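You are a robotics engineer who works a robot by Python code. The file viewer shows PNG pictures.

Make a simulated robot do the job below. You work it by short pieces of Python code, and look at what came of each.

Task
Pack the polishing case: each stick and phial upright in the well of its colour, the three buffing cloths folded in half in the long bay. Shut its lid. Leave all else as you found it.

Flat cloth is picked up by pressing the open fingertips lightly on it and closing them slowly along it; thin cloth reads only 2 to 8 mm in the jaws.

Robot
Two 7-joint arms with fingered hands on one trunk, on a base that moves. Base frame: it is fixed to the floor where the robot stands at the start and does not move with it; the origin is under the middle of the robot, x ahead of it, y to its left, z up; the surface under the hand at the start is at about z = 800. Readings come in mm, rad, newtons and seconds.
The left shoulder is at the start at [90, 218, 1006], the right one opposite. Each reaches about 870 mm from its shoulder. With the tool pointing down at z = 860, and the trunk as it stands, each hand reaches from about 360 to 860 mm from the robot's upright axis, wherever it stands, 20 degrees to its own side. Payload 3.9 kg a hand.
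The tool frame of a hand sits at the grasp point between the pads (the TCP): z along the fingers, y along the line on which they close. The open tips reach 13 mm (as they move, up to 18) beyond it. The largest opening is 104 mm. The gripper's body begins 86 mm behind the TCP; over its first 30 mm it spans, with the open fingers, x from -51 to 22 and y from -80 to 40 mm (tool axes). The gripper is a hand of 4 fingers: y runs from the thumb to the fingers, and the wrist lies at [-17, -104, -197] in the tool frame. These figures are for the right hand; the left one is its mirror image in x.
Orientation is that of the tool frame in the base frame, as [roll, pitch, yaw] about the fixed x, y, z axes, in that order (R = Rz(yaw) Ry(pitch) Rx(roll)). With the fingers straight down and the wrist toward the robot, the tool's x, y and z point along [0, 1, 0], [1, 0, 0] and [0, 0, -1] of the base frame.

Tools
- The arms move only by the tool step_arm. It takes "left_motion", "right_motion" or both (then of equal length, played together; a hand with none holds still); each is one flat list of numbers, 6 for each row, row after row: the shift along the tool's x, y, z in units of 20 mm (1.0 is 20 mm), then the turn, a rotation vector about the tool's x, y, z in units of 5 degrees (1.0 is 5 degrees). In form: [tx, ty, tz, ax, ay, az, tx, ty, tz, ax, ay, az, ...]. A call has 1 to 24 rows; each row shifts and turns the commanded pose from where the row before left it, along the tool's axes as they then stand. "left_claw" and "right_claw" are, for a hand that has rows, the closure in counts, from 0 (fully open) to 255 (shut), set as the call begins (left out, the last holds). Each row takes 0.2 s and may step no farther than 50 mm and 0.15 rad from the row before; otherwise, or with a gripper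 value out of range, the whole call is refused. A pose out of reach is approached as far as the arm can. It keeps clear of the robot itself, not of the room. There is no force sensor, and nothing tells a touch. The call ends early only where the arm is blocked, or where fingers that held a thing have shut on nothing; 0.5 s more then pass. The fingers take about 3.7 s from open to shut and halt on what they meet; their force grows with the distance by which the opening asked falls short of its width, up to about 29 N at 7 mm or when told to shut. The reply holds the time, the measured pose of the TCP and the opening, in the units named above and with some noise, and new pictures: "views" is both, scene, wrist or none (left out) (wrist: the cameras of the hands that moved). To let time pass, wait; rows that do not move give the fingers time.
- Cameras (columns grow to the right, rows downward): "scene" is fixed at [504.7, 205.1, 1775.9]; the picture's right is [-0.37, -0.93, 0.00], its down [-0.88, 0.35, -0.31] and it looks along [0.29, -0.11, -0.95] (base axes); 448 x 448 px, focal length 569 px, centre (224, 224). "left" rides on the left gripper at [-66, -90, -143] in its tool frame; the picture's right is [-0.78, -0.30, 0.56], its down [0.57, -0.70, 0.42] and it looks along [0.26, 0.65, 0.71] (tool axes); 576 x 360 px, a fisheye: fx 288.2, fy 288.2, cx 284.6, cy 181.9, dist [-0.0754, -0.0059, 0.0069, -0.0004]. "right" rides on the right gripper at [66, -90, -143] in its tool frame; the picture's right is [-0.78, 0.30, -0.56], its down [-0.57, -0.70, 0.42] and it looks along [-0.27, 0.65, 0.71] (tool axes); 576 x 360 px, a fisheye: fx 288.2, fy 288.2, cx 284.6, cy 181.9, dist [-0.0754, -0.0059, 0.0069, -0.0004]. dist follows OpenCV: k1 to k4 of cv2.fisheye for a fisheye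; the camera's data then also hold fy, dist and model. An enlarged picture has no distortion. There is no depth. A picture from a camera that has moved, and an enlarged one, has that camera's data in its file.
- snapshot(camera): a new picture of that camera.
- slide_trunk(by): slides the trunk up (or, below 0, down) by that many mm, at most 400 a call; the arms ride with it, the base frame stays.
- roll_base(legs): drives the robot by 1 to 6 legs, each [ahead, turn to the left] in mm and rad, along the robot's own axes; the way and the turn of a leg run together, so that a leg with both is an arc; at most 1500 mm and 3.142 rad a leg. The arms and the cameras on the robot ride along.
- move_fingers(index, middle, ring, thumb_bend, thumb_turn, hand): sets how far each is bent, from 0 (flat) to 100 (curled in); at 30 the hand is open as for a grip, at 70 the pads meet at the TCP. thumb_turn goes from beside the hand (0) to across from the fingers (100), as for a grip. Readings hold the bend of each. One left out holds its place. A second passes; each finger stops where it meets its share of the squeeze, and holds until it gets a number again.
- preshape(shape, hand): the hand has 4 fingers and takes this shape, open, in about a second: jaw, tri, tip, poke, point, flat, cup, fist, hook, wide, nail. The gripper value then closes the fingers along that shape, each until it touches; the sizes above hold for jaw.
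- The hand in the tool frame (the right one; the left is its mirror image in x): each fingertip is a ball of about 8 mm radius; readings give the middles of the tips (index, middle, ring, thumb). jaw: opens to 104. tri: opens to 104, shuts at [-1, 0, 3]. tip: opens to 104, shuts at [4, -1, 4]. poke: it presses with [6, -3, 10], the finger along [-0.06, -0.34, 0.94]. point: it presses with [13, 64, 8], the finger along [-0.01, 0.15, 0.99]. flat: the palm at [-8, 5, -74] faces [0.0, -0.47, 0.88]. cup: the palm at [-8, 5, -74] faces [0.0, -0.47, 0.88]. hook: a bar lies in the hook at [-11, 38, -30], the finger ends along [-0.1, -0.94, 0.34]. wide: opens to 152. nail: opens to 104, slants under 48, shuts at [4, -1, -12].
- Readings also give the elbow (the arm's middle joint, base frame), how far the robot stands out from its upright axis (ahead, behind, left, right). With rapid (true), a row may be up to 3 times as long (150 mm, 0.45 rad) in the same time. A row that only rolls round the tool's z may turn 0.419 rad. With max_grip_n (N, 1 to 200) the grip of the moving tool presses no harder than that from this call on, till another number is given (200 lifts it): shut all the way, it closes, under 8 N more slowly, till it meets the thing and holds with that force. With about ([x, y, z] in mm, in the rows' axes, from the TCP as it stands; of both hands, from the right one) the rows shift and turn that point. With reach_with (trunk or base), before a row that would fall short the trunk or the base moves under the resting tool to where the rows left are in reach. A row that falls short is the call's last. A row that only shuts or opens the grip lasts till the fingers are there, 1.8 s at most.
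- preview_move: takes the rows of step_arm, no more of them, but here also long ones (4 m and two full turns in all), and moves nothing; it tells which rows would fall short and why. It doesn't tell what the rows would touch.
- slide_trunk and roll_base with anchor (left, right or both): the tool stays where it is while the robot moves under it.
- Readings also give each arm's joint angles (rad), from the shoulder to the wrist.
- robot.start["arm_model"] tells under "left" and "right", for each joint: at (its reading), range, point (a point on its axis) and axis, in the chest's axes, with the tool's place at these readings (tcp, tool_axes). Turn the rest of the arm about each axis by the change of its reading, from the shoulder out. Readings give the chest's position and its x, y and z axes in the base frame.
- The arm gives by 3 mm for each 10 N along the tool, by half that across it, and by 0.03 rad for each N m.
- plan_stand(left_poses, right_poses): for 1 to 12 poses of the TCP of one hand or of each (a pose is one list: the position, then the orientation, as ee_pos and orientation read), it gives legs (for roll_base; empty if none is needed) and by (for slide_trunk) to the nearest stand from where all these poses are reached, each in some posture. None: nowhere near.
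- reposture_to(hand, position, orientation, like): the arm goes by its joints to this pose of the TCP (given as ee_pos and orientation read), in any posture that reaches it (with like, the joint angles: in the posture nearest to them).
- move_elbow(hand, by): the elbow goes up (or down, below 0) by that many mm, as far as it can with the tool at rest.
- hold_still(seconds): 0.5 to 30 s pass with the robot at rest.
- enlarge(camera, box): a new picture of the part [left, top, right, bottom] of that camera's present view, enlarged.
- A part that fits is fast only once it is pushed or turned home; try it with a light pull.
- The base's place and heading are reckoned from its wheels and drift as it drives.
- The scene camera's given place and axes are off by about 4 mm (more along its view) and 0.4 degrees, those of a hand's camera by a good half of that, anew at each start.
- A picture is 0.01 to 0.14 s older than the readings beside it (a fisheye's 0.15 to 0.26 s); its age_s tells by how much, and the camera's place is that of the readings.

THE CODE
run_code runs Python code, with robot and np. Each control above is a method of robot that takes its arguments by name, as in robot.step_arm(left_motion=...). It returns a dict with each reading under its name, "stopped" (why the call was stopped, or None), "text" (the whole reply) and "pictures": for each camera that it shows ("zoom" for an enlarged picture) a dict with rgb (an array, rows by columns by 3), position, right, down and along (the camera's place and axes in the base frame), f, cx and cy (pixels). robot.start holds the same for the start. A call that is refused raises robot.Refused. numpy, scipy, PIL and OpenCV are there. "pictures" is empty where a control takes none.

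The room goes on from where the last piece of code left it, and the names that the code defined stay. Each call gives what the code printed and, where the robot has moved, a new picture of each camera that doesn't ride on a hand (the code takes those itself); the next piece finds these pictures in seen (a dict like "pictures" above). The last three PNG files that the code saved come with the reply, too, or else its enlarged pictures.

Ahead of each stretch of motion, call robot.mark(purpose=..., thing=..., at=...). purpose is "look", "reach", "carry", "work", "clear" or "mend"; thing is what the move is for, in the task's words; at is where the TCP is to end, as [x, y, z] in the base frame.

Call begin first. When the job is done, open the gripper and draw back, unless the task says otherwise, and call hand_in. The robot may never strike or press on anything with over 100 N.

Request:
begin()

```text
The code runs in /workdir/runs/start0.
time_s: 0.0
left_ee_pos: [481.9, 365.6, 1154.5]
left_orientation: [3.138, 0.009, 1.569]
left_width: 103.7
left_shape: jaw
left_bend: [30.0, 30.0, 30.0, 30.0, 98.0]
left_fingertips: [[-12.4, 59.0, 2.9], [10.8, 60.7, 4.0], [35.5, 59.8, -0.4], [0.2, -60.2, 1.1]]
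left_joint angles: [1.388, 1.752, -0.513, 1.84, 1.772, -1.707, 0.564]
left_elbow: [143.1, 486.1, 1106.8]
right_ee_pos: [503.6, 1.4, 1152.0]
right_orientation: [3.138, -0.005, 1.571]
right_width: 103.7
right_shape: jaw
right_bend: [30.0, 30.0, 30.0, 30.0, 98.0]
right_fingertips: [[11.5, 58.1, 3.2], [-11.8, 60.2, 4.0], [-35.0, 59.8, -0.6], [0.1, -60.0, 1.2]]
right_joint angles: [2.142, 0.915, -1.175, 1.374, -1.543, 1.719, -2.192]
right_elbow: [293.1, -307.9, 1203.0]
trunk travel left (down, up): [-443.0, 497.0]
robot x, y, heading: [-1.0, 0.5, 0.002]
stands out: [580.0, 240.0, 560.0, 380.0]
chest position: [0.2, 0.1, 990.4]
chest axes: [[1.0, 0.0, -0.0002], [0.0, 1.0, -0.0001], [0.0002, 0.0001, 1.0]]
at 0 s; pictures: scene
```

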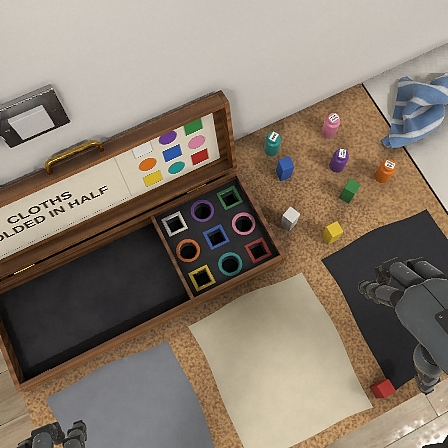

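```python
from PIL import Image
import numpy as np, cv2
print(robot.start.keys())
print(robot.start['arm_model'])
P={}
for c in ['scene','left','right']:
    r=robot.snapshot(camera=c)
    p=r['pictures'][c]; P[c]=p
    print(c,{k:v for k,v in p.items() if k!='rgb'})
    Image.fromarray(p['rgb']).resize((p['rgb'].shape[1]*2,p['rgb'].shape[0]*2),Image.LANCZOS).save(f'{c}.png')
```

```text
dict_keys(['stopped', 'text', 'time_s', 'left_ee_pos', 'left_orientation', 'left_width', 'left_shape', 'left_bend', 'left_fingertips', 'left_joint angles', 'left_elbow', 'right_ee_pos', 'right_orientation', 'right_width', 'right_shape', 'right_bend', 'right_fingertips', 'right_joint angles', 'right_elbow', 'trunk travel left (down, up)', 'robot x, y, heading', 'stands out', 'chest position', 'chest axes', 'pictures', 'arm_model'])
{'left': {'at': [1.38771, 1.75231, -0.51313, 1.83905, 1.77186, -1.70641, 0.56357], 'range': [[-1.15192, 2.96706], [-0.40143, 2.56563], [-2.56563, 2.56563], [0.03491, 2.51327], [-2.86234, 2.86234], [-2.00713, 2.00713], [-3.00197, 3.00197]], 'point': [[69.8, 153.4, 0.1], [90.0, 218.0, 16.2], [100.1, 300.8, 39.8], [142.6, 485.7, 116.5], [214.7, 453.6, 197.4], [376.4, 384.0, 360.2], [409.7, 383.6, 316.4]], 'axis': [[0.0001, -0.9553, -0.2956], [0.182, -0.2907, 0.9394], [-0.1161, -0.955, -0.273], [0.7613, 0.091, -0.642], [-0.5843, 0.5254, -0.6185], [-0.4273, -0.8471, -0.3158], [-0.6046, 0.008, 0.7965]], 'slides': [False, False, False, False, False, False, False], 'tcp': [481.5, 365.3, 164.2], 'tool_axes': [[0.0021, 1.0, -0.0085], [1.0, -0.0021, 0.0035], [0.0034, -0.0085, -1.0]]}, 'right': {'at': [2.14152, 0.91368, -1.1753, 1.37323, -1.54217, 1.71897, -2.19266], 'range': [[-1.15192, 2.96706], [-0.40143, 2.56563], [-2.56563, 2.56563], [0.03491, 2.51327], [-2.86234, 2.86234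], [-2.00713, 2.00713], [-3.00197, 3.00197]], 'point': [[69.8, -153.7, 0.1], [87.1, -213.8, 30.3], [146.8, -250.2, 81.7], [293.1, -308.4, 212.3], [352.1, -238.5, 278.8], [397.9, -16.7, 357.7], [431.2, -16.5, 313.9]], 'axis': [[-0.0001, -0.9554, 0.2954], [0.5403, -0.2486, -0.8039], [0.6879, -0.4198, 0.5922], [-0.6853, -0.1069, 0.7203], [0.3694, 0.8014, 0.4704], [-0.647, 0.5852, -0.4889], [0.6052, 0.0041, -0.7961]], 'slides': [False, False, False, False, False, False, False], 'tcp': [503.2, 1.1, 161.7], 'tool_axes': [[0.0001, 1.0, 0.0052], [1.0, -0.0001, 0.0042], [0.0042, 0.0052, -1.0]]}}
scene {'position': array([ 504.7,  205.1, 1775.9]), 'right': array([-0.3717, -0.9284,  0.    ]), 'down': array([-0.883 ,  0.3535, -0.3088]), 'along': array([ 0.2867, -0.1148, -0.9511]), 'f': 569.4, 'cx': 224.0, 'cy': 224.0, 'age_s': 0.031}
left {'position': array([ 391.5,  300.9, 1299.2]), 'right': array([-0.2951, -0.7809, -0.5504]), 'down': array([-0.6988,  0.5694, -0.4331]), 'along': array([ 0.6517,  0.2569, -0.7137]), 'f': 288.2, 'cx': 284.6, 'cy': 181.9, 'fy': 288.2, 'dist': array([-0.0754, -0.0059,  0.0069, -0.0004]), 'model': 'fisheye', 'age_s': 0.227}
right {'position': array([ 413.1,   67. , 1295.4]), 'right': array([ 0.294 , -0.7777,  0.5557]), 'down': array([-0.699 , -0.5715, -0.4299]), 'along': array([ 0.6519, -0.262 , -0.7116]), 'f': 288.2, 'cx': 284.6, 'cy': 181.9, 'fy': 288.2, 'dist': array([-0.0754, -0.0059,  0.0069, -0.0004]), 'model': 'fisheye', 'age_s': 0.23}
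at 0 s; pictures: scene.png, left.png, right.png
```

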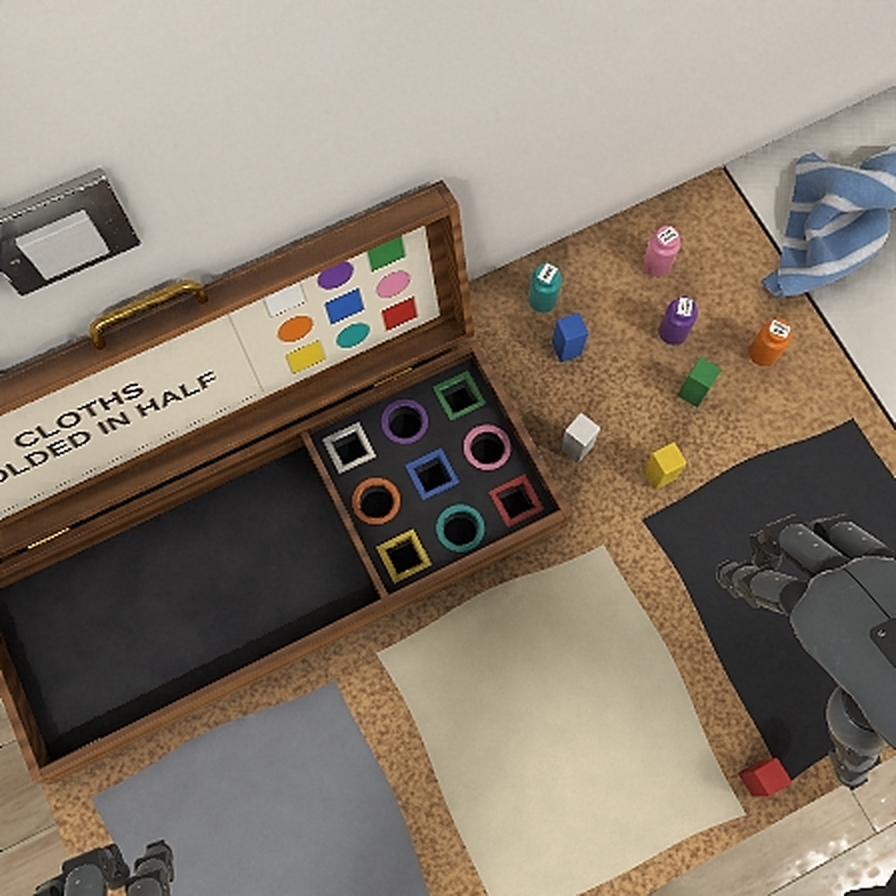

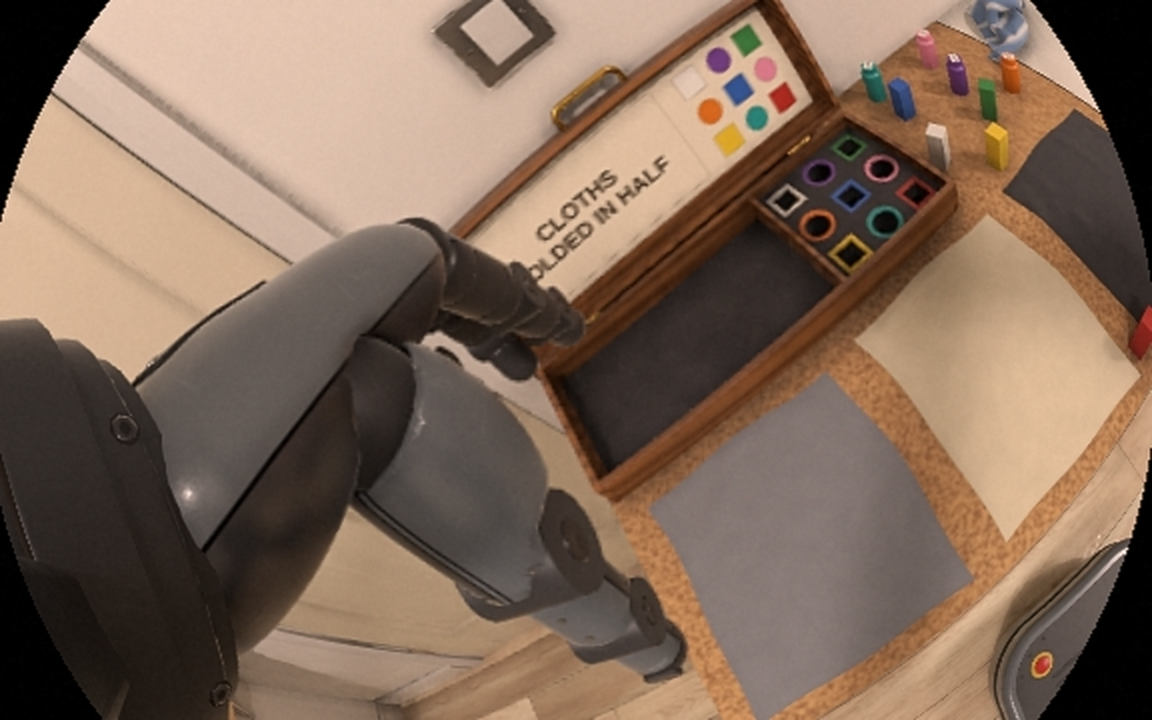

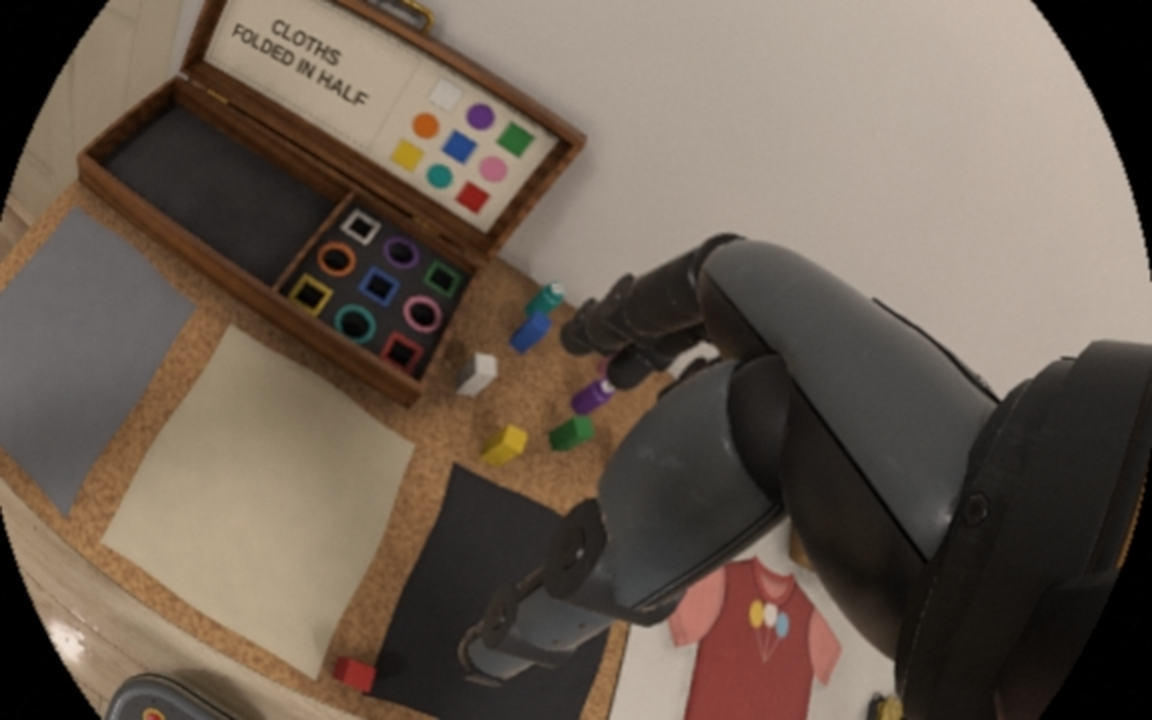

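```python
import time
def enl(cam,box,name=None):
    r=robot.enlarge(camera=cam,box=box)
    p=r['pictures']['zoom']
    if name: Image.fromarray(p['rgb']).save(name)
    return p
Z={}
Z['s_items']=enl('scene',[255,100,405,250],'a.png')
Z['s_wells']=enl('scene',[145,165,295,315],'b.png')
Z['s_red']=enl('scene',[330,330,440,440],'c.png')
for k,p in Z.items(): print(k,p['rgb'].shape,{k:v for k,v in p.items() if k!='rgb'})
```

```text
s_items (448, 448, 3) {'position': array([ 504.7,  205.1, 1775.9]), 'right': array([-0.3717, -0.9284,  0.    ]), 'down': array([-0.883 ,  0.3535, -0.3088]), 'along': array([ 0.2867, -0.1148, -0.9511]), 'f': 1700.5, 'cx': -92.6, 'cy': 370.3, 'age_s': 0.031}
s_wells (448, 448, 3) {'position': array([ 504.7,  205.1, 1775.9]), 'right': array([-0.3717, -0.9284,  0.    ]), 'down': array([-0.883 ,  0.3535, -0.3088]), 'along': array([ 0.2867, -0.1148, -0.9511]), 'f': 1700.5, 'cx': 235.9, 'cy': 176.2, 'age_s': 0.031}
s_red (448, 448, 3) {'position': array([ 504.7,  205.1, 1775.9]), 'right': array([-0.3717, -0.9284,  0.    ]), 'down': array([-0.883 ,  0.3535, -0.3088]), 'along': array([ 0.2867, -0.1148, -0.9511]), 'f': 2318.9, 'cx': -431.7, 'cy': -431.7, 'age_s': 0.031}
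at 0 s; pictures: a.png, b.png, c.png
```

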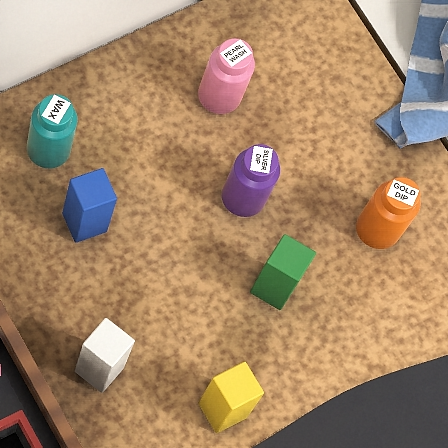

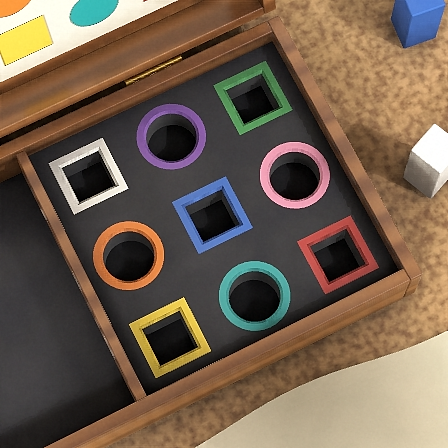

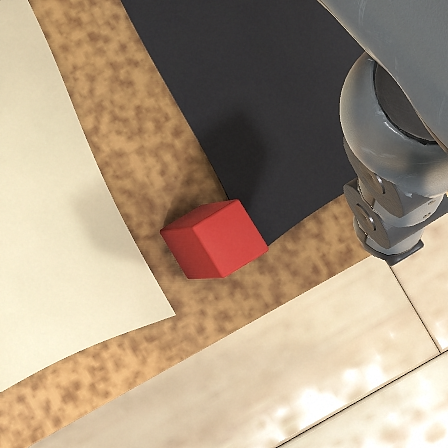

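```python
from scipy.spatial.transform import Rotation as Rot
np.set_printoptions(precision=1,suppress=True,linewidth=160)
def ray(p,u,v):
    x=(u-p['cx'])/p['f']; y=(v-p['cy'])/p.get('fy',p['f'])
    if p.get('model')=='fisheye':
        td=np.hypot(x,y); th=td; k=p['dist']
        for _ in range(20):
            t2=th*th
            fv=th*(1+k[0]*t2+k[1]*t2**2+k[2]*t2**3+k[3]*t2**4)-td
            df=1+3*k[0]*t2+5*k[1]*t2**2+7*k[2]*t2**3+9*k[3]*t2**4
            th-=fv/df
        s=np.sin(th)/max(td,1e-9)
        d=x*s*p['right']+y*s*p['down']+np.cos(th)*p['along']
    else:
        d=x*p['right']+y*p['down']+p['along']
    return np.array(p['position'],float),d/np.linalg.norm(d)
def onz(p,u,v,z):
    o,d=ray(p,u,v); return o+d*(z-o[2])/d[2]
def proj(p,X):
    X=np.asarray(X,float); d=X-p['position']
    x,y,z=d@p['right'],d@p['down'],d@p['along']
    if p.get('model')=='fisheye':
        r=np.hypot(x,y); th=np.arctan2(r,z); k=p['dist']; t2=th*th
        td=th*(1+k[0]*t2+k[1]*t2**2+k[2]*t2**3+k[3]*t2**4)
        return np.stack([p['cx']+p['f']*td*x/r,p['cy']+p['fy']*td*y/r],-1)
    return np.stack([p['cx']+p['f']*x/z,p['cy']+p.get('fy',p['f'])*y/z],-1)
def tri(*obs):
    A=np.zeros((3,3));b=np.zeros(3);L=[]
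    for p,u,v in obs:
        o,d=ray(p,u,v);M=np.eye(3)-np.outer(d,d);A+=M;b+=M@o;L.append((o,M))
    X=np.linalg.solve(A,b)
    return X,[round(float(np.linalg.norm(M@(X-o))),1) for o,M in L]
def mosaic(box,tile=75):
    # scene camera: stitch enlarged tiles into one pinhole picture
    l,t,r,b=box; s=448/tile
    W=int(round((r-l)*s));H=int(round((b-t)*s))
    out=np.zeros((H,W,3),np.uint8); base=None
    for y in range(t,b,tile):
        for x in range(l,r,tile):
            x0=min(x,448-tile);y0=min(y,448-tile)
            p=enl('scene',[x0,y0,x0+tile,y0+tile])
            if base is None:
                base=dict(p); base['cx']=p['cx']+(x0-l)*s; base['cy']=p['cy']+(y0-t)*s
            ox=int(round(base['cx']-p['cx']));oy=int(round(base['cy']-p['cy']))
            xs=max(ox,0);ys=max(oy,0);xe=min(ox+448,W);ye=min(oy+448,H)
            out[ys:ye,xs:xe]=p['rgb'][ys-oy:ye-oy,xs-ox:xe-ox]
    base['rgb']=out
    return base
def save(p,name,sc=1):
    im=Image.fromarray(p['rgb'] if isinstance(p,dict) else p)
    if sc!=1: im=im.resize((int(im.width*sc),int(im.height*sc)),Image.LANCZOS)
    im.save(name)
t0=time.time()
Z['m_items']=mosaic([255,100,405,250]); save(Z['m_items'],'a.png')
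Z['m_wells']=mosaic([145,165,295,315]); save(Z['m_wells'],'b.png')
Z['r_wells']=enl('right',[130,80,310,240],'c.png')
print(time.time()-t0, Z['r_wells']['rgb'].shape,{k:v for k,v in Z['r_wells'].items() if k!='rgb'})
```

```text
4.044294834136963 (576, 576, 3) {'position': array([ 413.1,   67. , 1295.4]), 'right': array([ 0.3, -0.8,  0.6]), 'down': array([-0.7, -0.6, -0.4]), 'along': array([ 0.7, -0.3, -0.7]), 'f': 769.9, 'cx': 504.0, 'cy': 363.5, 'age_s': 0.23}
at 0 s; pictures: a.png, b.png, c.png
```

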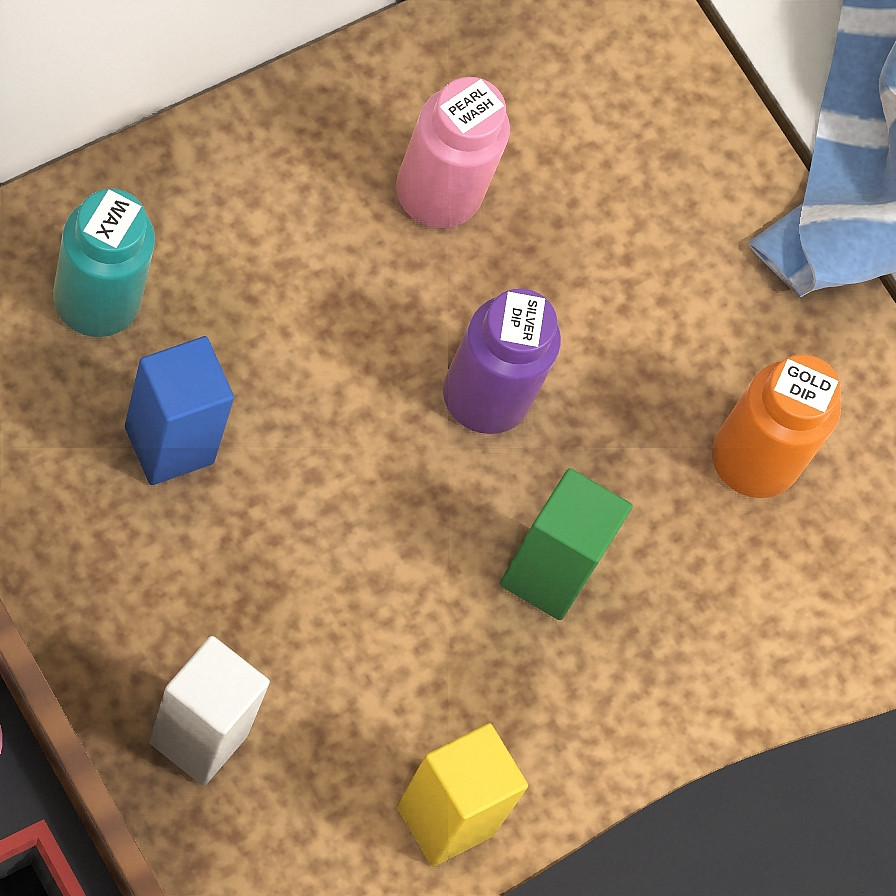

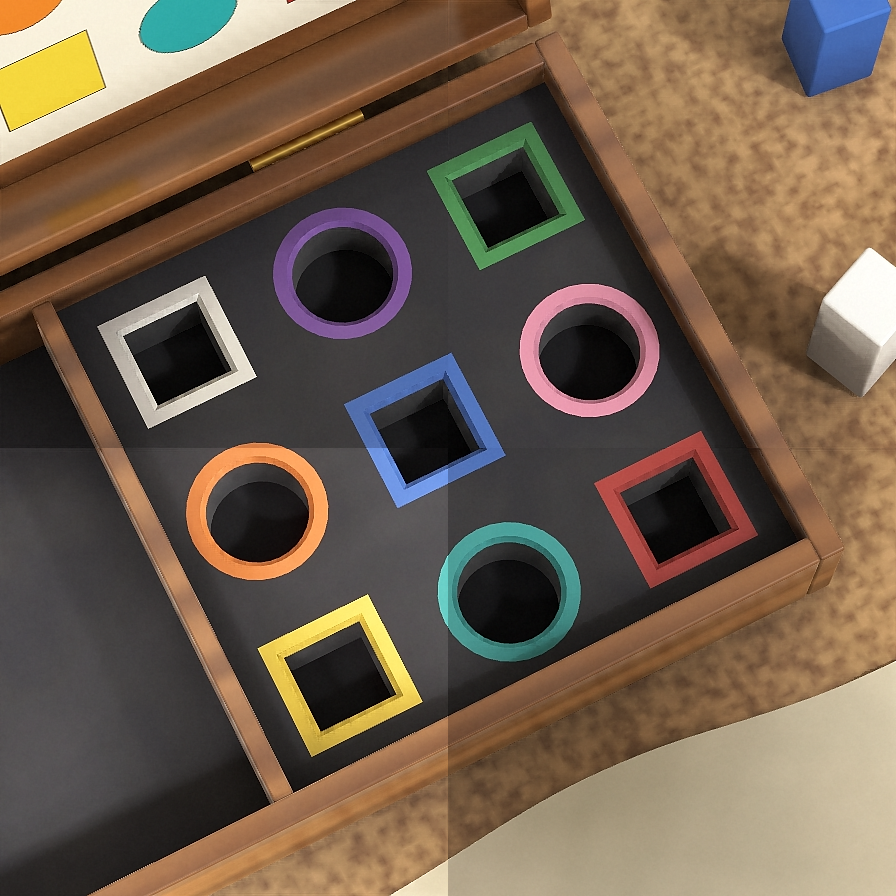

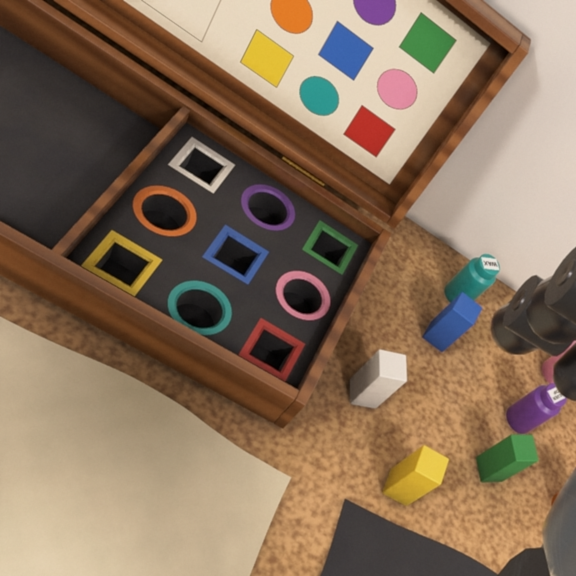

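```python
np.set_printoptions(precision=3,suppress=True,linewidth=160)
Z['r_w']=enl('right',[135,95,250,210]); save(Z['r_w'],'a.png',1.5)
Z['l_w']=enl('left',[370,40,490,160]); save(Z['l_w'],'b.png',1.5)
Z['r_i']=enl('right',[215,130,330,245]); save(Z['r_i'],'c.png',1.5)
for k in ['r_w','l_w','r_i']: print(k,Z[k]['rgb'].shape,{a:v for a,v in Z[k].items() if a!='rgb'})
```

```text
r_w (576, 576, 3) {'position': array([ 413.1,   67. , 1295.4]), 'right': array([ 0.294, -0.778,  0.556]), 'down': array([-0.699, -0.572, -0.43 ]), 'along': array([ 0.652, -0.262, -0.712]), 'f': 1166.1, 'cx': 717.1, 'cy': 431.7, 'age_s': 0.23}
l_w (576, 576, 3) {'position': array([ 391.5,  300.9, 1299.2]), 'right': array([-0.295, -0.781, -0.55 ]), 'down': array([-0.699,  0.569, -0.433]), 'along': array([ 0.652,  0.257, -0.714]), 'f': 732.5, 'cx': -226.0, 'cy': 593.6, 'age_s': 0.227}
r_i (576, 576, 3) {'position': array([ 413.1,   67. , 1295.4]), 'right': array([ 0.294, -0.778,  0.556]), 'down': array([-0.699, -0.572, -0.43 ]), 'along': array([ 0.652, -0.262, -0.712]), 'f': 1384.6, 'cx': 350.4, 'cy': 259.0, 'age_s': 0.23}
at 0 s; pictures: a.png, b.png, c.png
```

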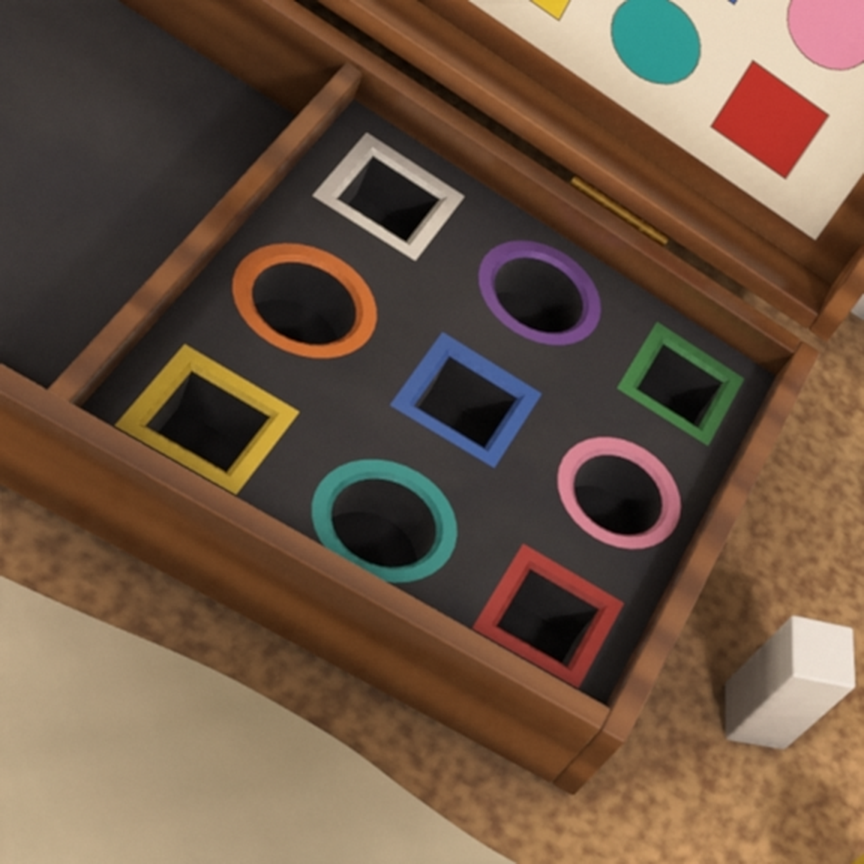

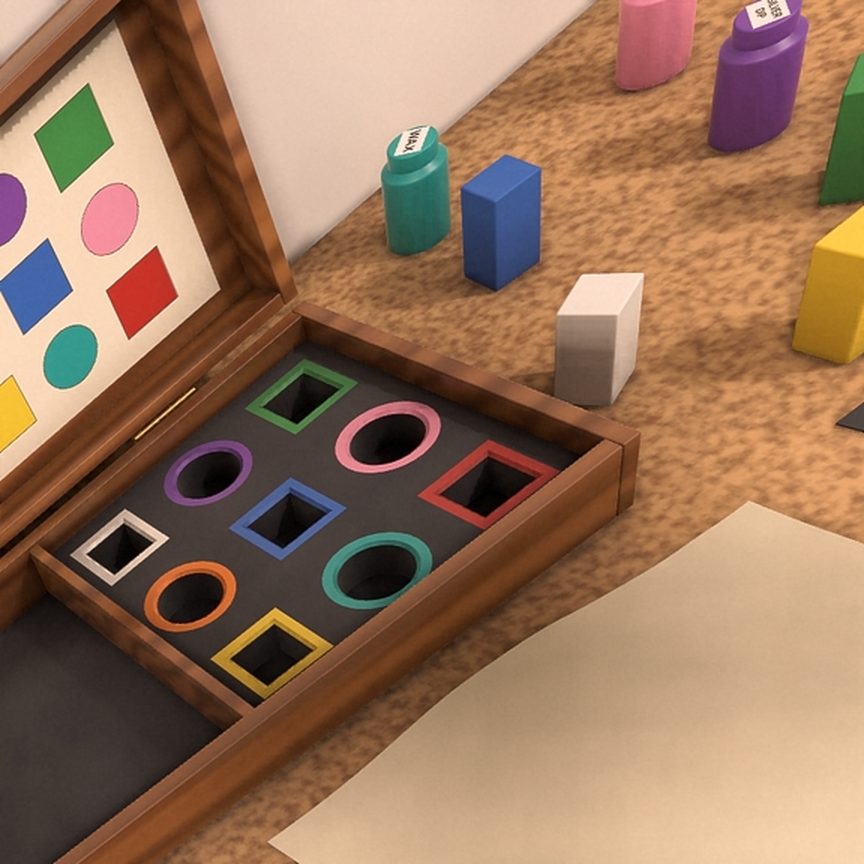

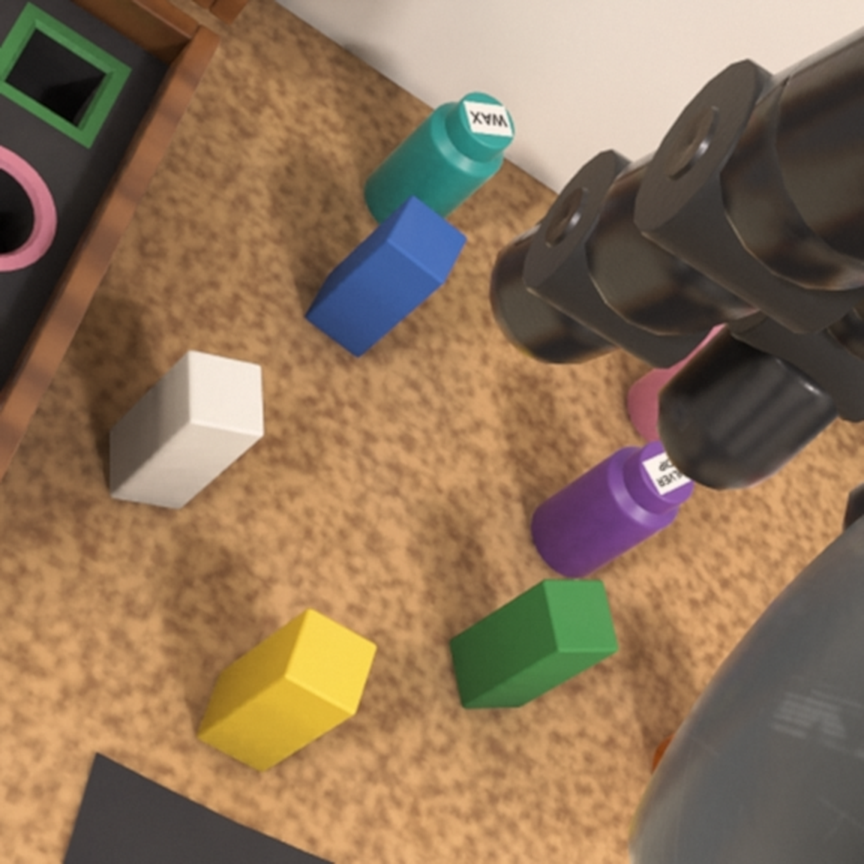

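```python
np.set_printoptions(precision=1,suppress=True,linewidth=160)
S={'white':[(98,326),(205,277),(256,377),(149,428)],'green':[(428,171),(532,122),(585,219),(480,269)],'blue':[(345,404),(452,353),(505,455),(398,507)],'yellow':[(258,648),(369,595),(422,703),(312,757)],'red':[(595,484),(703,432),(757,536),(650,588)]}
R_={'white':[(367,133),(464,196),(416,260),(313,195)],'green':[(657,323),(743,378),(708,445),(618,388)],'blue':[(443,333),(541,395),(494,466),(391,403)],'yellow':[(185,345),(299,412),(235,494),(116,425)],'red':[(523,545),(623,604),None,None]}
L_={'white':[(71,555),(126,510),(169,540),(112,586)],'green':[(247,408),(303,359),(357,383),(297,433)],'blue':[(231,528),(291,478),(345,510),(280,561)],'yellow':[(211,659),(276,608),(334,646),(265,698)],'red':[(418,495),(492,440),(558,472),(483,529)]}
for k in S:
    for i in range(4):
        ob=[(Z['m_wells'],*S[k][i]),(Z['l_w'],L_[k][i][0]/1.5,L_[k][i][1]/1.5)]
        if R_[k][i]: ob.append((Z['r_w'],R_[k][i][0]/1.5,R_[k][i][1]/1.5))
        print(k,i,*tri(*ob), '| L-R', tri(*ob[1:]) if len(ob)==3 else '')
def T3(s,l,r,ks='m_items',kl='l_w',kr='r_i'):
    ob=[]
    if s: ob.append((Z[ks],*s))
    if l: ob.append((Z[kl],l[0]/1.5,l[1]/1.5))
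    if r: ob.append((Z[kr],r[0]/1.5,r[1]/1.5))
    return tri(*ob)
print('case FR top',T3((843,548),(640,434),(622,740),'m_wells','l_w','r_w'))
print('case BR top',T3((556,32),(306,302),(818,350),'m_wells','l_w','r_w'))
print('case FR bot',T3((829,585),(634,505),(574,794),'m_wells','l_w','r_w'))
print('white top',T3((213,635),(582,274),(190,351)),T3((270,682),(644,273),(261,365)),T3((224,735),(619,315),(263,435)),T3((166,686),(556,316),(190,423)))
print('white bot',T3((205,785),(612,404),(179,508)),T3((151,742),(556,402),(110,497)))
print('blue top',T3((141,357),(461,187),(413,197)),T3((207,336),(508,155),(466,240)),T3((234,398),(542,168),(444,285)),T3((167,420),(494,202),(390,240)))
print('blue bot',T3((152,485),(496,291),(306,316)),T3((214,463),(540,258),(358,357)))
print('teal top',T3((112,219),(411,141),(488,119)))
print('purple top',T3((523,319),(768,12),None))
print('yellow top',T3((429,755),None,(311,609)),T3((491,723),None,(376,646)),T3((528,785),None,(354,714)),T3((464,819),None,(286,677)))
print('green top',T3((569,468),None,(545,580)),T3((633,505),None,(602,580)),T3((597,564),None,(618,651)),T3((533,525),None,(558,652)))
```

```text
white 0 [827.8 187.  845.4] [5.4, 6.3, 4.8] | L-R (array([809. , 185.4, 862.5]), [1.0, 1.0])
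white 1 [830.1 153.2 845.9] [5.5, 6.4, 4.7] | L-R (array([811.1, 152.8, 863. ]), [0.9, 0.9])
white 2 [796.6 150.4 845.1] [5.3, 6.0, 4.4] | L-R (array([780.1, 150.2, 861. ]), [0.8, 0.8])
white 3 [793.5 184.3 845.6] [5.3, 6.0, 4.7] | L-R (array([776.6, 182.9, 862. ]), [0.9, 0.9])
green 0 [835.6  81.4 847. ] [6.1, 6.9, 5.3] | L-R (array([814.4,  84.1, 865.9]), [1.4, 1.4])
green 1 [838.7  48.  847.4] [5.6, 6.3, 5.5] | L-R (array([818.2,  52.2, 865.6]), [1.7, 1.7])
green 2 [804.9  45.  847.1] [5.7, 6.2, 5.2] | L-R (array([786.1,  49.2, 864.9]), [1.5, 1.5])
green 3 [801.6  78.7 847.6] [6.1, 6.7, 5.2] | L-R (array([782.5,  81.4, 865.7]), [1.3, 1.3])
blue 0 [778.5 129.6 846.4] [6.0, 6.5, 4.9] | L-R (array([761.1, 130.2, 863.8]), [0.9, 0.9])
blue 1 [781.4  95.9 846.4] [5.8, 6.2, 5.1] | L-R (array([764.2,  97.8, 863.6]), [1.3, 1.3])
blue 2 [747.7  93.5 846.4] [5.5, 5.7, 4.6] | L-R (array([732.7,  95.5, 862.3]), [0.8, 0.8])
blue 3 [744.8 127.3 846.7] [5.4, 5.6, 4.5] | L-R (array([730.3, 128.1, 862.2]), [0.7, 0.7])
yellow 0 [721.5 178.2 846. ] [5.5, 5.6, 4.5] | L-R (array([708.2, 177.1, 861.1]), [0.8, 0.8])
yellow 1 [723.8 144.2 846.9] [5.5, 5.6, 4.6] | L-R (array([710.2, 144.3, 862.1]), [0.8, 0.8])
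yellow 2 [689.3 141.6 847.8] [5.7, 5.5, 4.4] | L-R (array([677.3, 141.7, 862.3]), [0.8, 0.8])
yellow 3 [686.9 175.3 847.5] [5.5, 5.3, 4.2] | L-R (array([675.5, 174.3, 861.4]), [0.7, 0.7])
red 0 [729.4  73.  848.2] [6.0, 5.9, 5.0] | L-R (array([714.6,  75.7, 864.5]), [1.3, 1.3])
red 1 [731.6  38.9 848.5] [6.3, 6.4, 5.1] | L-R (array([715.4,  43.4, 866.4]), [0.8, 0.8])
red 2 [700.4  35.1 848.8] [5.1, 5.1] | L-R 
red 3 [698.   68.7 848.2] [5.1, 5.1] | L-R 
case FR top (array([682.7,  19. , 862.9]), [6.2, 5.9, 4.9])
case BR top (array([856.6,  32.8, 861.4]), [6.1, 7.2, 5.2])
case FR bot (array([682.1,  18.8, 823.2]), [6.4, 5.9, 4.5])
white top (array([751.7, -13.1, 877.2]), [11.9, 9.1, 16.4]) (array([735.5, -22. , 888. ]), [6.3, 10.0, 7.9]) (array([736.6, -21.9, 864.6]), [9.3, 3.7, 7.1]) (array([754.8, -13.3, 850.3]), [9.5, 9.5, 12.5])
white bot (array([736.9, -22.1, 815.1]), [9.2, 4.0, 6.5]) (array([752.8, -12.7, 802.7]), [9.8, 9.5, 12.8])
blue top (array([846.2, -38.9, 868.3]), [6.3, 7.1, 6.0]) (array([844.8, -59.4, 868.3]), [6.6, 7.5, 5.9]) (array([824. , -58.7, 868.9]), [6.4, 7.0, 5.6]) (array([825.3, -38. , 868.7]), [6.1, 6.7, 5.2])
blue bot (array([824.4, -37.5, 820.6]), [6.2, 6.8, 5.5]) (array([823. , -57.7, 822. ]), [6.7, 7.2, 6.2])
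teal top (array([888.5, -47.6, 872.6]), [6.1, 7.2, 5.9])
purple top (array([ 814.1, -145.8,  877.1]), [6.3, 6.3])
yellow top (array([715.5, -68.1, 845.7]), [1.2, 1.2]) (array([717.9, -89.2, 844.7]), [1.1, 1.1]) (array([697.4, -91.7, 842.9]), [1.0, 1.0]) (array([694.7, -70. , 844. ]), [1.0, 1.0])
green top (array([ 787.5, -145.2,  823.6]), [8.0, 8.0]) (array([ 754.1, -136.3,  880. ]), [7.5, 7.5]) (array([ 742.6, -136.8,  872. ]), [6.5, 6.5]) (array([ 778.3, -148.5,  808.1]), [7.1, 7.1])
at 0 s; pictures: none, as the robot has not moved
```

```python
Z['full']=mosaic([0,0,448,448],tile=112)
save(Z['full'],'a.png',0.7)
Z['l_all']=enl('left',[250,120,530,360]); save(Z['l_all'],'b.png',1.5)
Z['r_all']=enl('right',[10,90,290,360]); save(Z['r_all'],'c.png',1.5)
print(Z['full']['rgb'].shape,Z['full']['f'],Z['full']['cx'],Z['full']['cy'])
```

```text
(1792, 1792, 3) 2277.5 896.0 896.0
at 0 s; pictures: a.png, b.png, c.png
```

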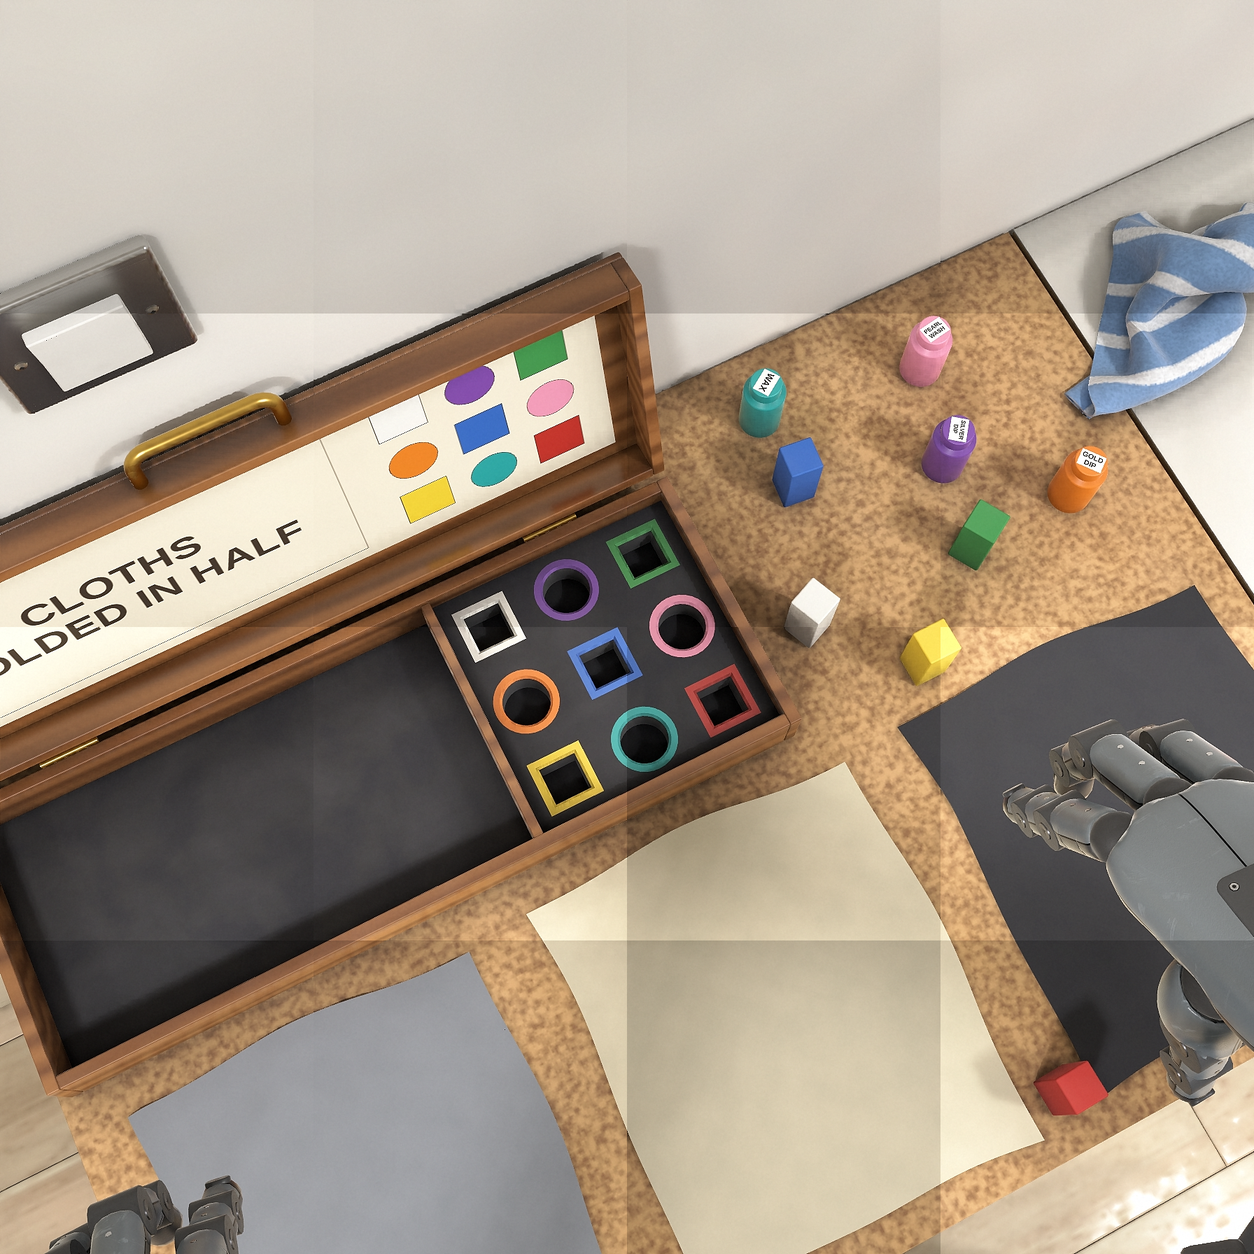

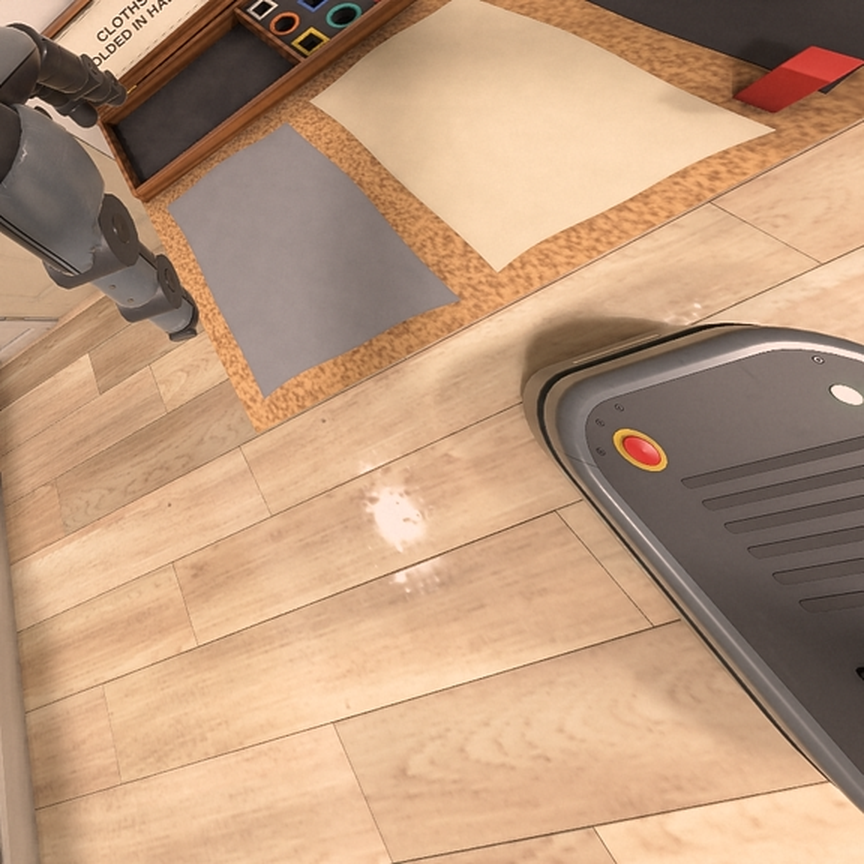

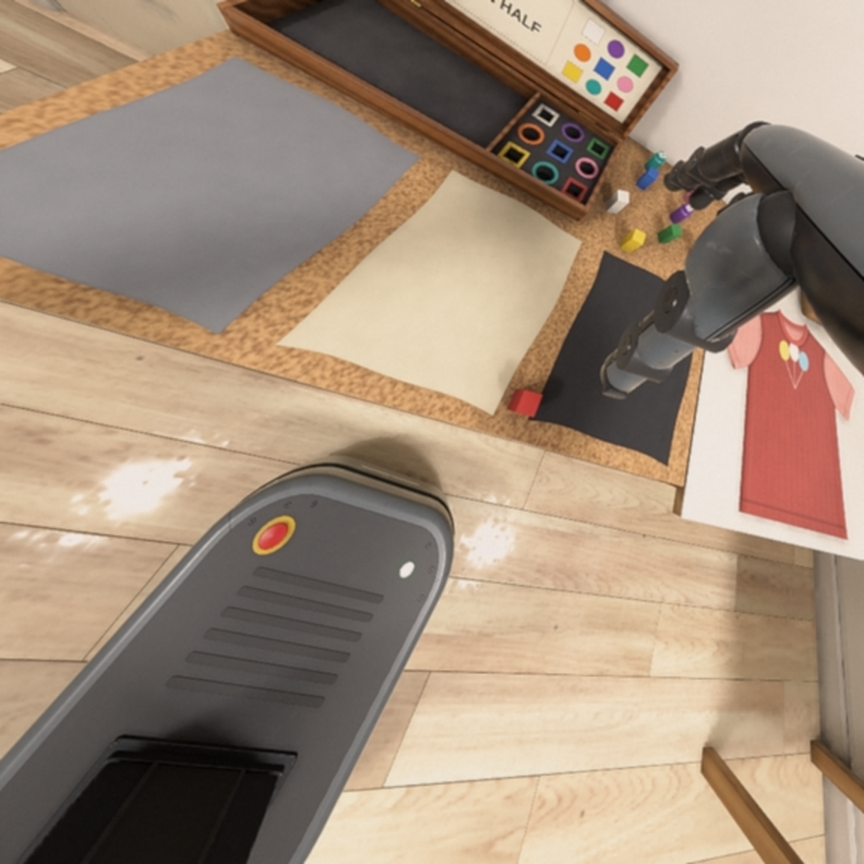

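```python
def ortho(p,z,x0,x1,y0,y1,res=1.0):
    # picture with up=+x, right=-y
    xs=np.arange(x1,x0,-res)-res/2; ys=np.arange(y1,y0,-res)-res/2
    X,Y=np.meshgrid(xs,ys,indexing='ij')
    W=np.stack([X,Y,np.full_like(X,z)],-1)
    uv=proj(p,W)-0.5
    return cv2.remap(p['rgb'],uv[...,0].astype(np.float32),uv[...,1].astype(np.float32),cv2.INTER_LINEAR)
a=ortho(Z['full'],800,350,1000,-350,600)
b=ortho(P['left'],800,350,1000,-350,600)
c=ortho(P['right'],800,350,1000,-350,600)
save(a,'a.png');save(b,'b.png');save(c,'c.png')
```

```text
at 0 s; pictures: a.png, b.png, c.png
```

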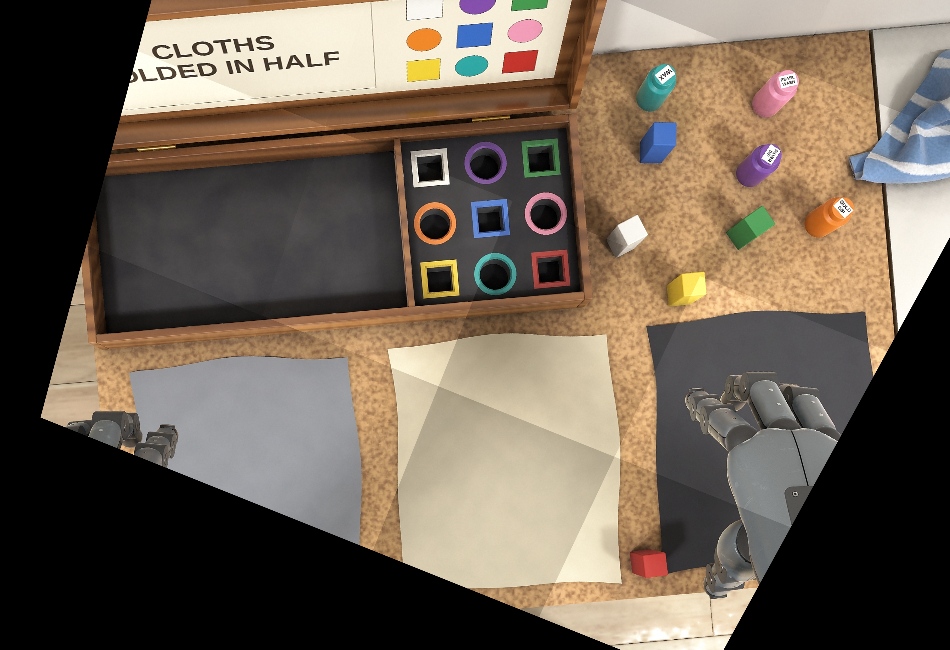

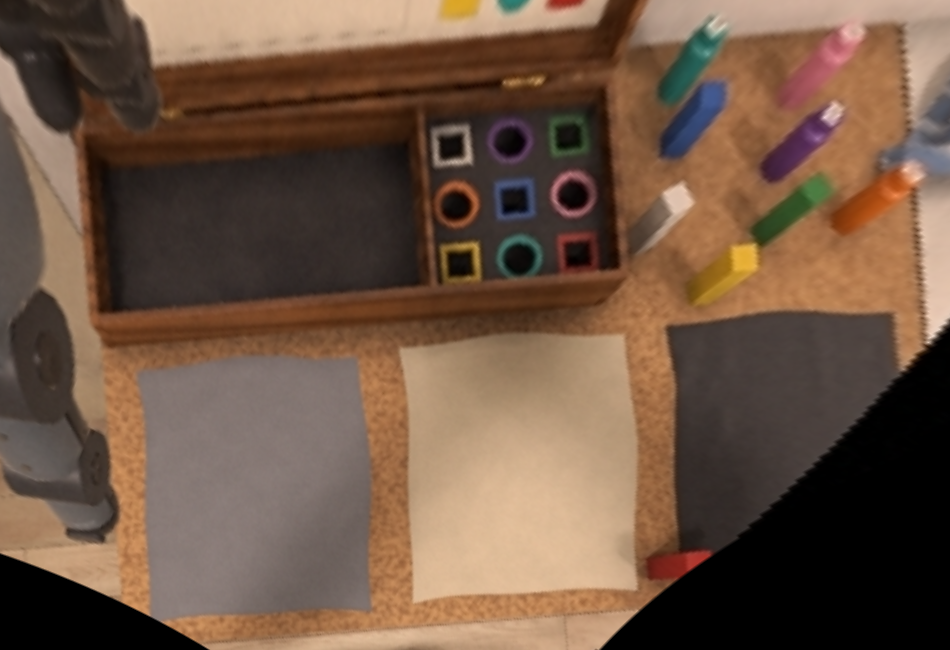

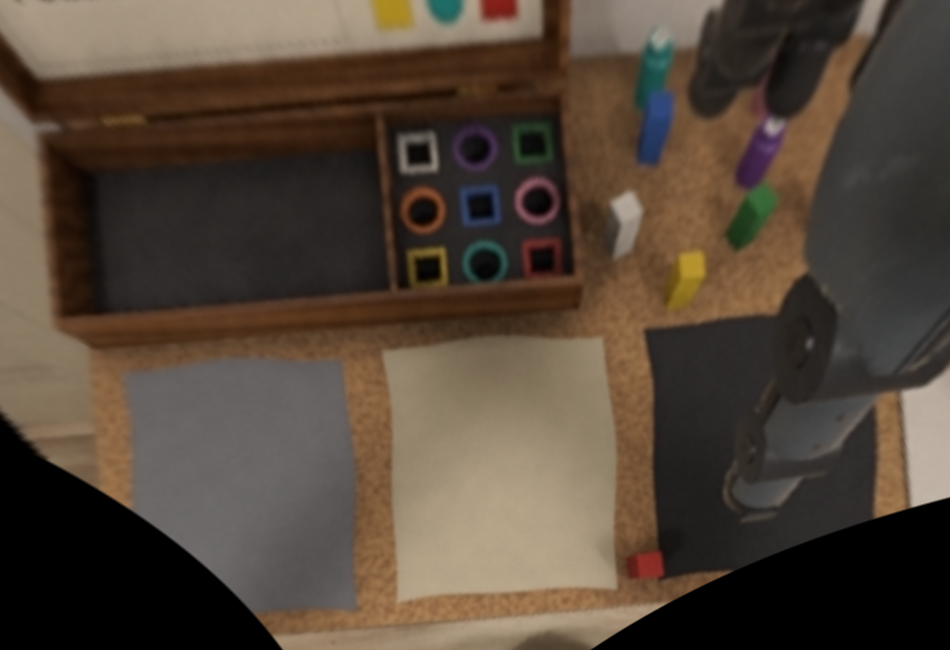

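```python
from scipy.optimize import least_squares
def zoom_at(cam,base,X,half):
    u,v=proj(base,np.array(X,float))
    H,W=base['rgb'].shape[:2]
    l=int(np.clip(u-half,0,W-2*half));t=int(np.clip(v-half,0,H-2*half))
    return enl(cam,[l,t,l+2*half,t+2*half])
def gray(a): 
    g=cv2.cvtColor(a,cv2.COLOR_RGB2GRAY).astype(np.float32)
    return cv2.GaussianBlur(g,(0,0),1.5)-cv2.GaussianBlur(g,(0,0),8)
def match(pa,pb,x,y,z=800,h=14,s=30,res=0.5,off=(0,0)):
    A=gray(ortho(pa,z,x-h,x+h,y-h,y+h,res)); 
    B=gray(ortho(pb,z,x+off[0]-h-s,x+off[0]+h+s,y+off[1]-h-s,y+off[1]+h+s,res))
    m=cv2.matchTemplate(B,A,cv2.TM_CCOEFF_NORMED); _,mx,_,(j,i)=cv2.minMaxLoc(m)
    di=dj=0
    if 0<i<m.shape[0]-1 and 0<j<m.shape[1]-1:
        di=0.5*(m[i-1,j]-m[i+1,j])/(m[i-1,j]-2*m[i,j]+m[i+1,j]); dj=0.5*(m[i,j-1]-m[i,j+1])/(m[i,j-1]-2*m[i,j]+m[i,j+1])
    return mx,np.array([x+off[0]+s-(i+di)*res,y+off[1]+s-(j+dj)*res,z])
pts=[(920,-110),(880,-110),(790,-90),(750,-110),(710,-140),(715,-200),(740,-240),(690,-30),(640,-25),(560,-38),(480,-40),(680,60),(672,230),(620,232),(560,220),(500,220),(440,220),(650,470),(600,487),(660,330),(405,60),(400,130),(810,-30),(930,-220),(870,-220),(900,-20)]
M=[]
for x,y in pts:
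    row=[(Z['full'],*proj(Z['full'],[x,y,800]),'scene')]
    out=[]
    for cam in ['left','right']:
        pz=zoom_at(cam,P[cam],[x,y,800],45)
        mx,Xm=match(Z['full'],pz,x,y)
        out.append((round(mx,2),Xm[:2]-[x,y]))
        if mx>0.6: row.append((pz,*proj(pz,Xm),cam))
    print((x,y),out)
    if len(row)>1: M.append(row)
```

```text
(920, -110) [(0.88, array([  6.7, -22.7])), (0.34, array([-15.1, -23.5]))]
(880, -110) [(0.74, array([  5.6, -22.4])), (0.34, array([-2. ,  1.8]))]
(790, -90) [(0.92, array([  2.8, -20.7])), (0.95, array([-3. ,  1.7]))]
(750, -110) [(0.42, array([  2.5, -21.1])), (0.46, array([-3.2,  1.6]))]
(710, -140) [(0.85, array([  0.3, -21.6])), (0.88, array([-4. ,  1.6]))]
(715, -200) [(0.92, array([  0.5, -24. ])), (0.31, array([  1.4, -23.9]))]
(740, -240) [(0.87, array([  1.4, -26.2])), (0.27, array([19.9, 18.1]))]
(690, -30) [(0.96, array([  0.1, -17.7])), (0.97, array([-3.5,  2.8]))]
(640, -25) [(0.94, array([ -1.1, -17.2])), (0.96, array([-4. ,  2.7]))]
(560, -38) [(0.89, array([ -3.3, -16.5])), (0.89, array([-4.8,  3.2]))]
(480, -40) [(0.91, array([ -5.3, -15.8])), (0.94, array([-5.5,  3.5]))]
(680, 60) [(0.47, array([  1.2, -14.6])), (0.42, array([ 0.1, 24.2]))]
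(672, 230) [(0.56, array([ 29. , -19.9])), (0.55, array([26.2, -4. ]))]
(620, 232) [(0.96, array([ -0.8, -10.3])), (0.97, array([-3. ,  5.1]))]
(560, 220) [(0.97, array([-2. , -9.9])), (0.97, array([-3.6,  5.4]))]
(500, 220) [(0.88, array([-3.1, -9.5])), (0.9, array([-4.1,  5.4]))]
(440, 220) [(0.26, array([-20.9, -13.9])), (0.26, array([-21.1,   1.2]))]
(650, 470) [(0.53, array([ 1.5, -6.9])), (0.6, array([0. , 8.1]))]
(600, 487) [(0.46, array([-7.5, 17.2])), (0.68, array([-24.,  30.]))]
(660, 330) [(0.63, array([-0.1, -9.1])), (0.69, array([-2.2,  5.9]))]
(405, 60) [(0.82, array([ -5.8, -12.3])), (0.8, array([-5.5,  4.2]))]
(400, 130) [(0.38, array([ -4.6, -11.8])), (0.39, array([-4.4,  3.1]))]
(810, -30) [(0.85, array([  3.3, -18.6])), (0.32, array([17.7, 26.8]))]
(930, -220) [(0.49, array([  7.3, -27.5])), (0.27, array([17. , 15.9]))]
(870, -220) [(0.51, array([  5.5, -26.3])), (0.86, array([-2.8,  0.8]))]
(900, -20) [(0.83, array([  5.7, -19.4])), (0.86, array([-1.5,  2. ]))]
at 0 s; pictures: 087_zoom.png, 088_zoom.png, 089_zoom.png
```

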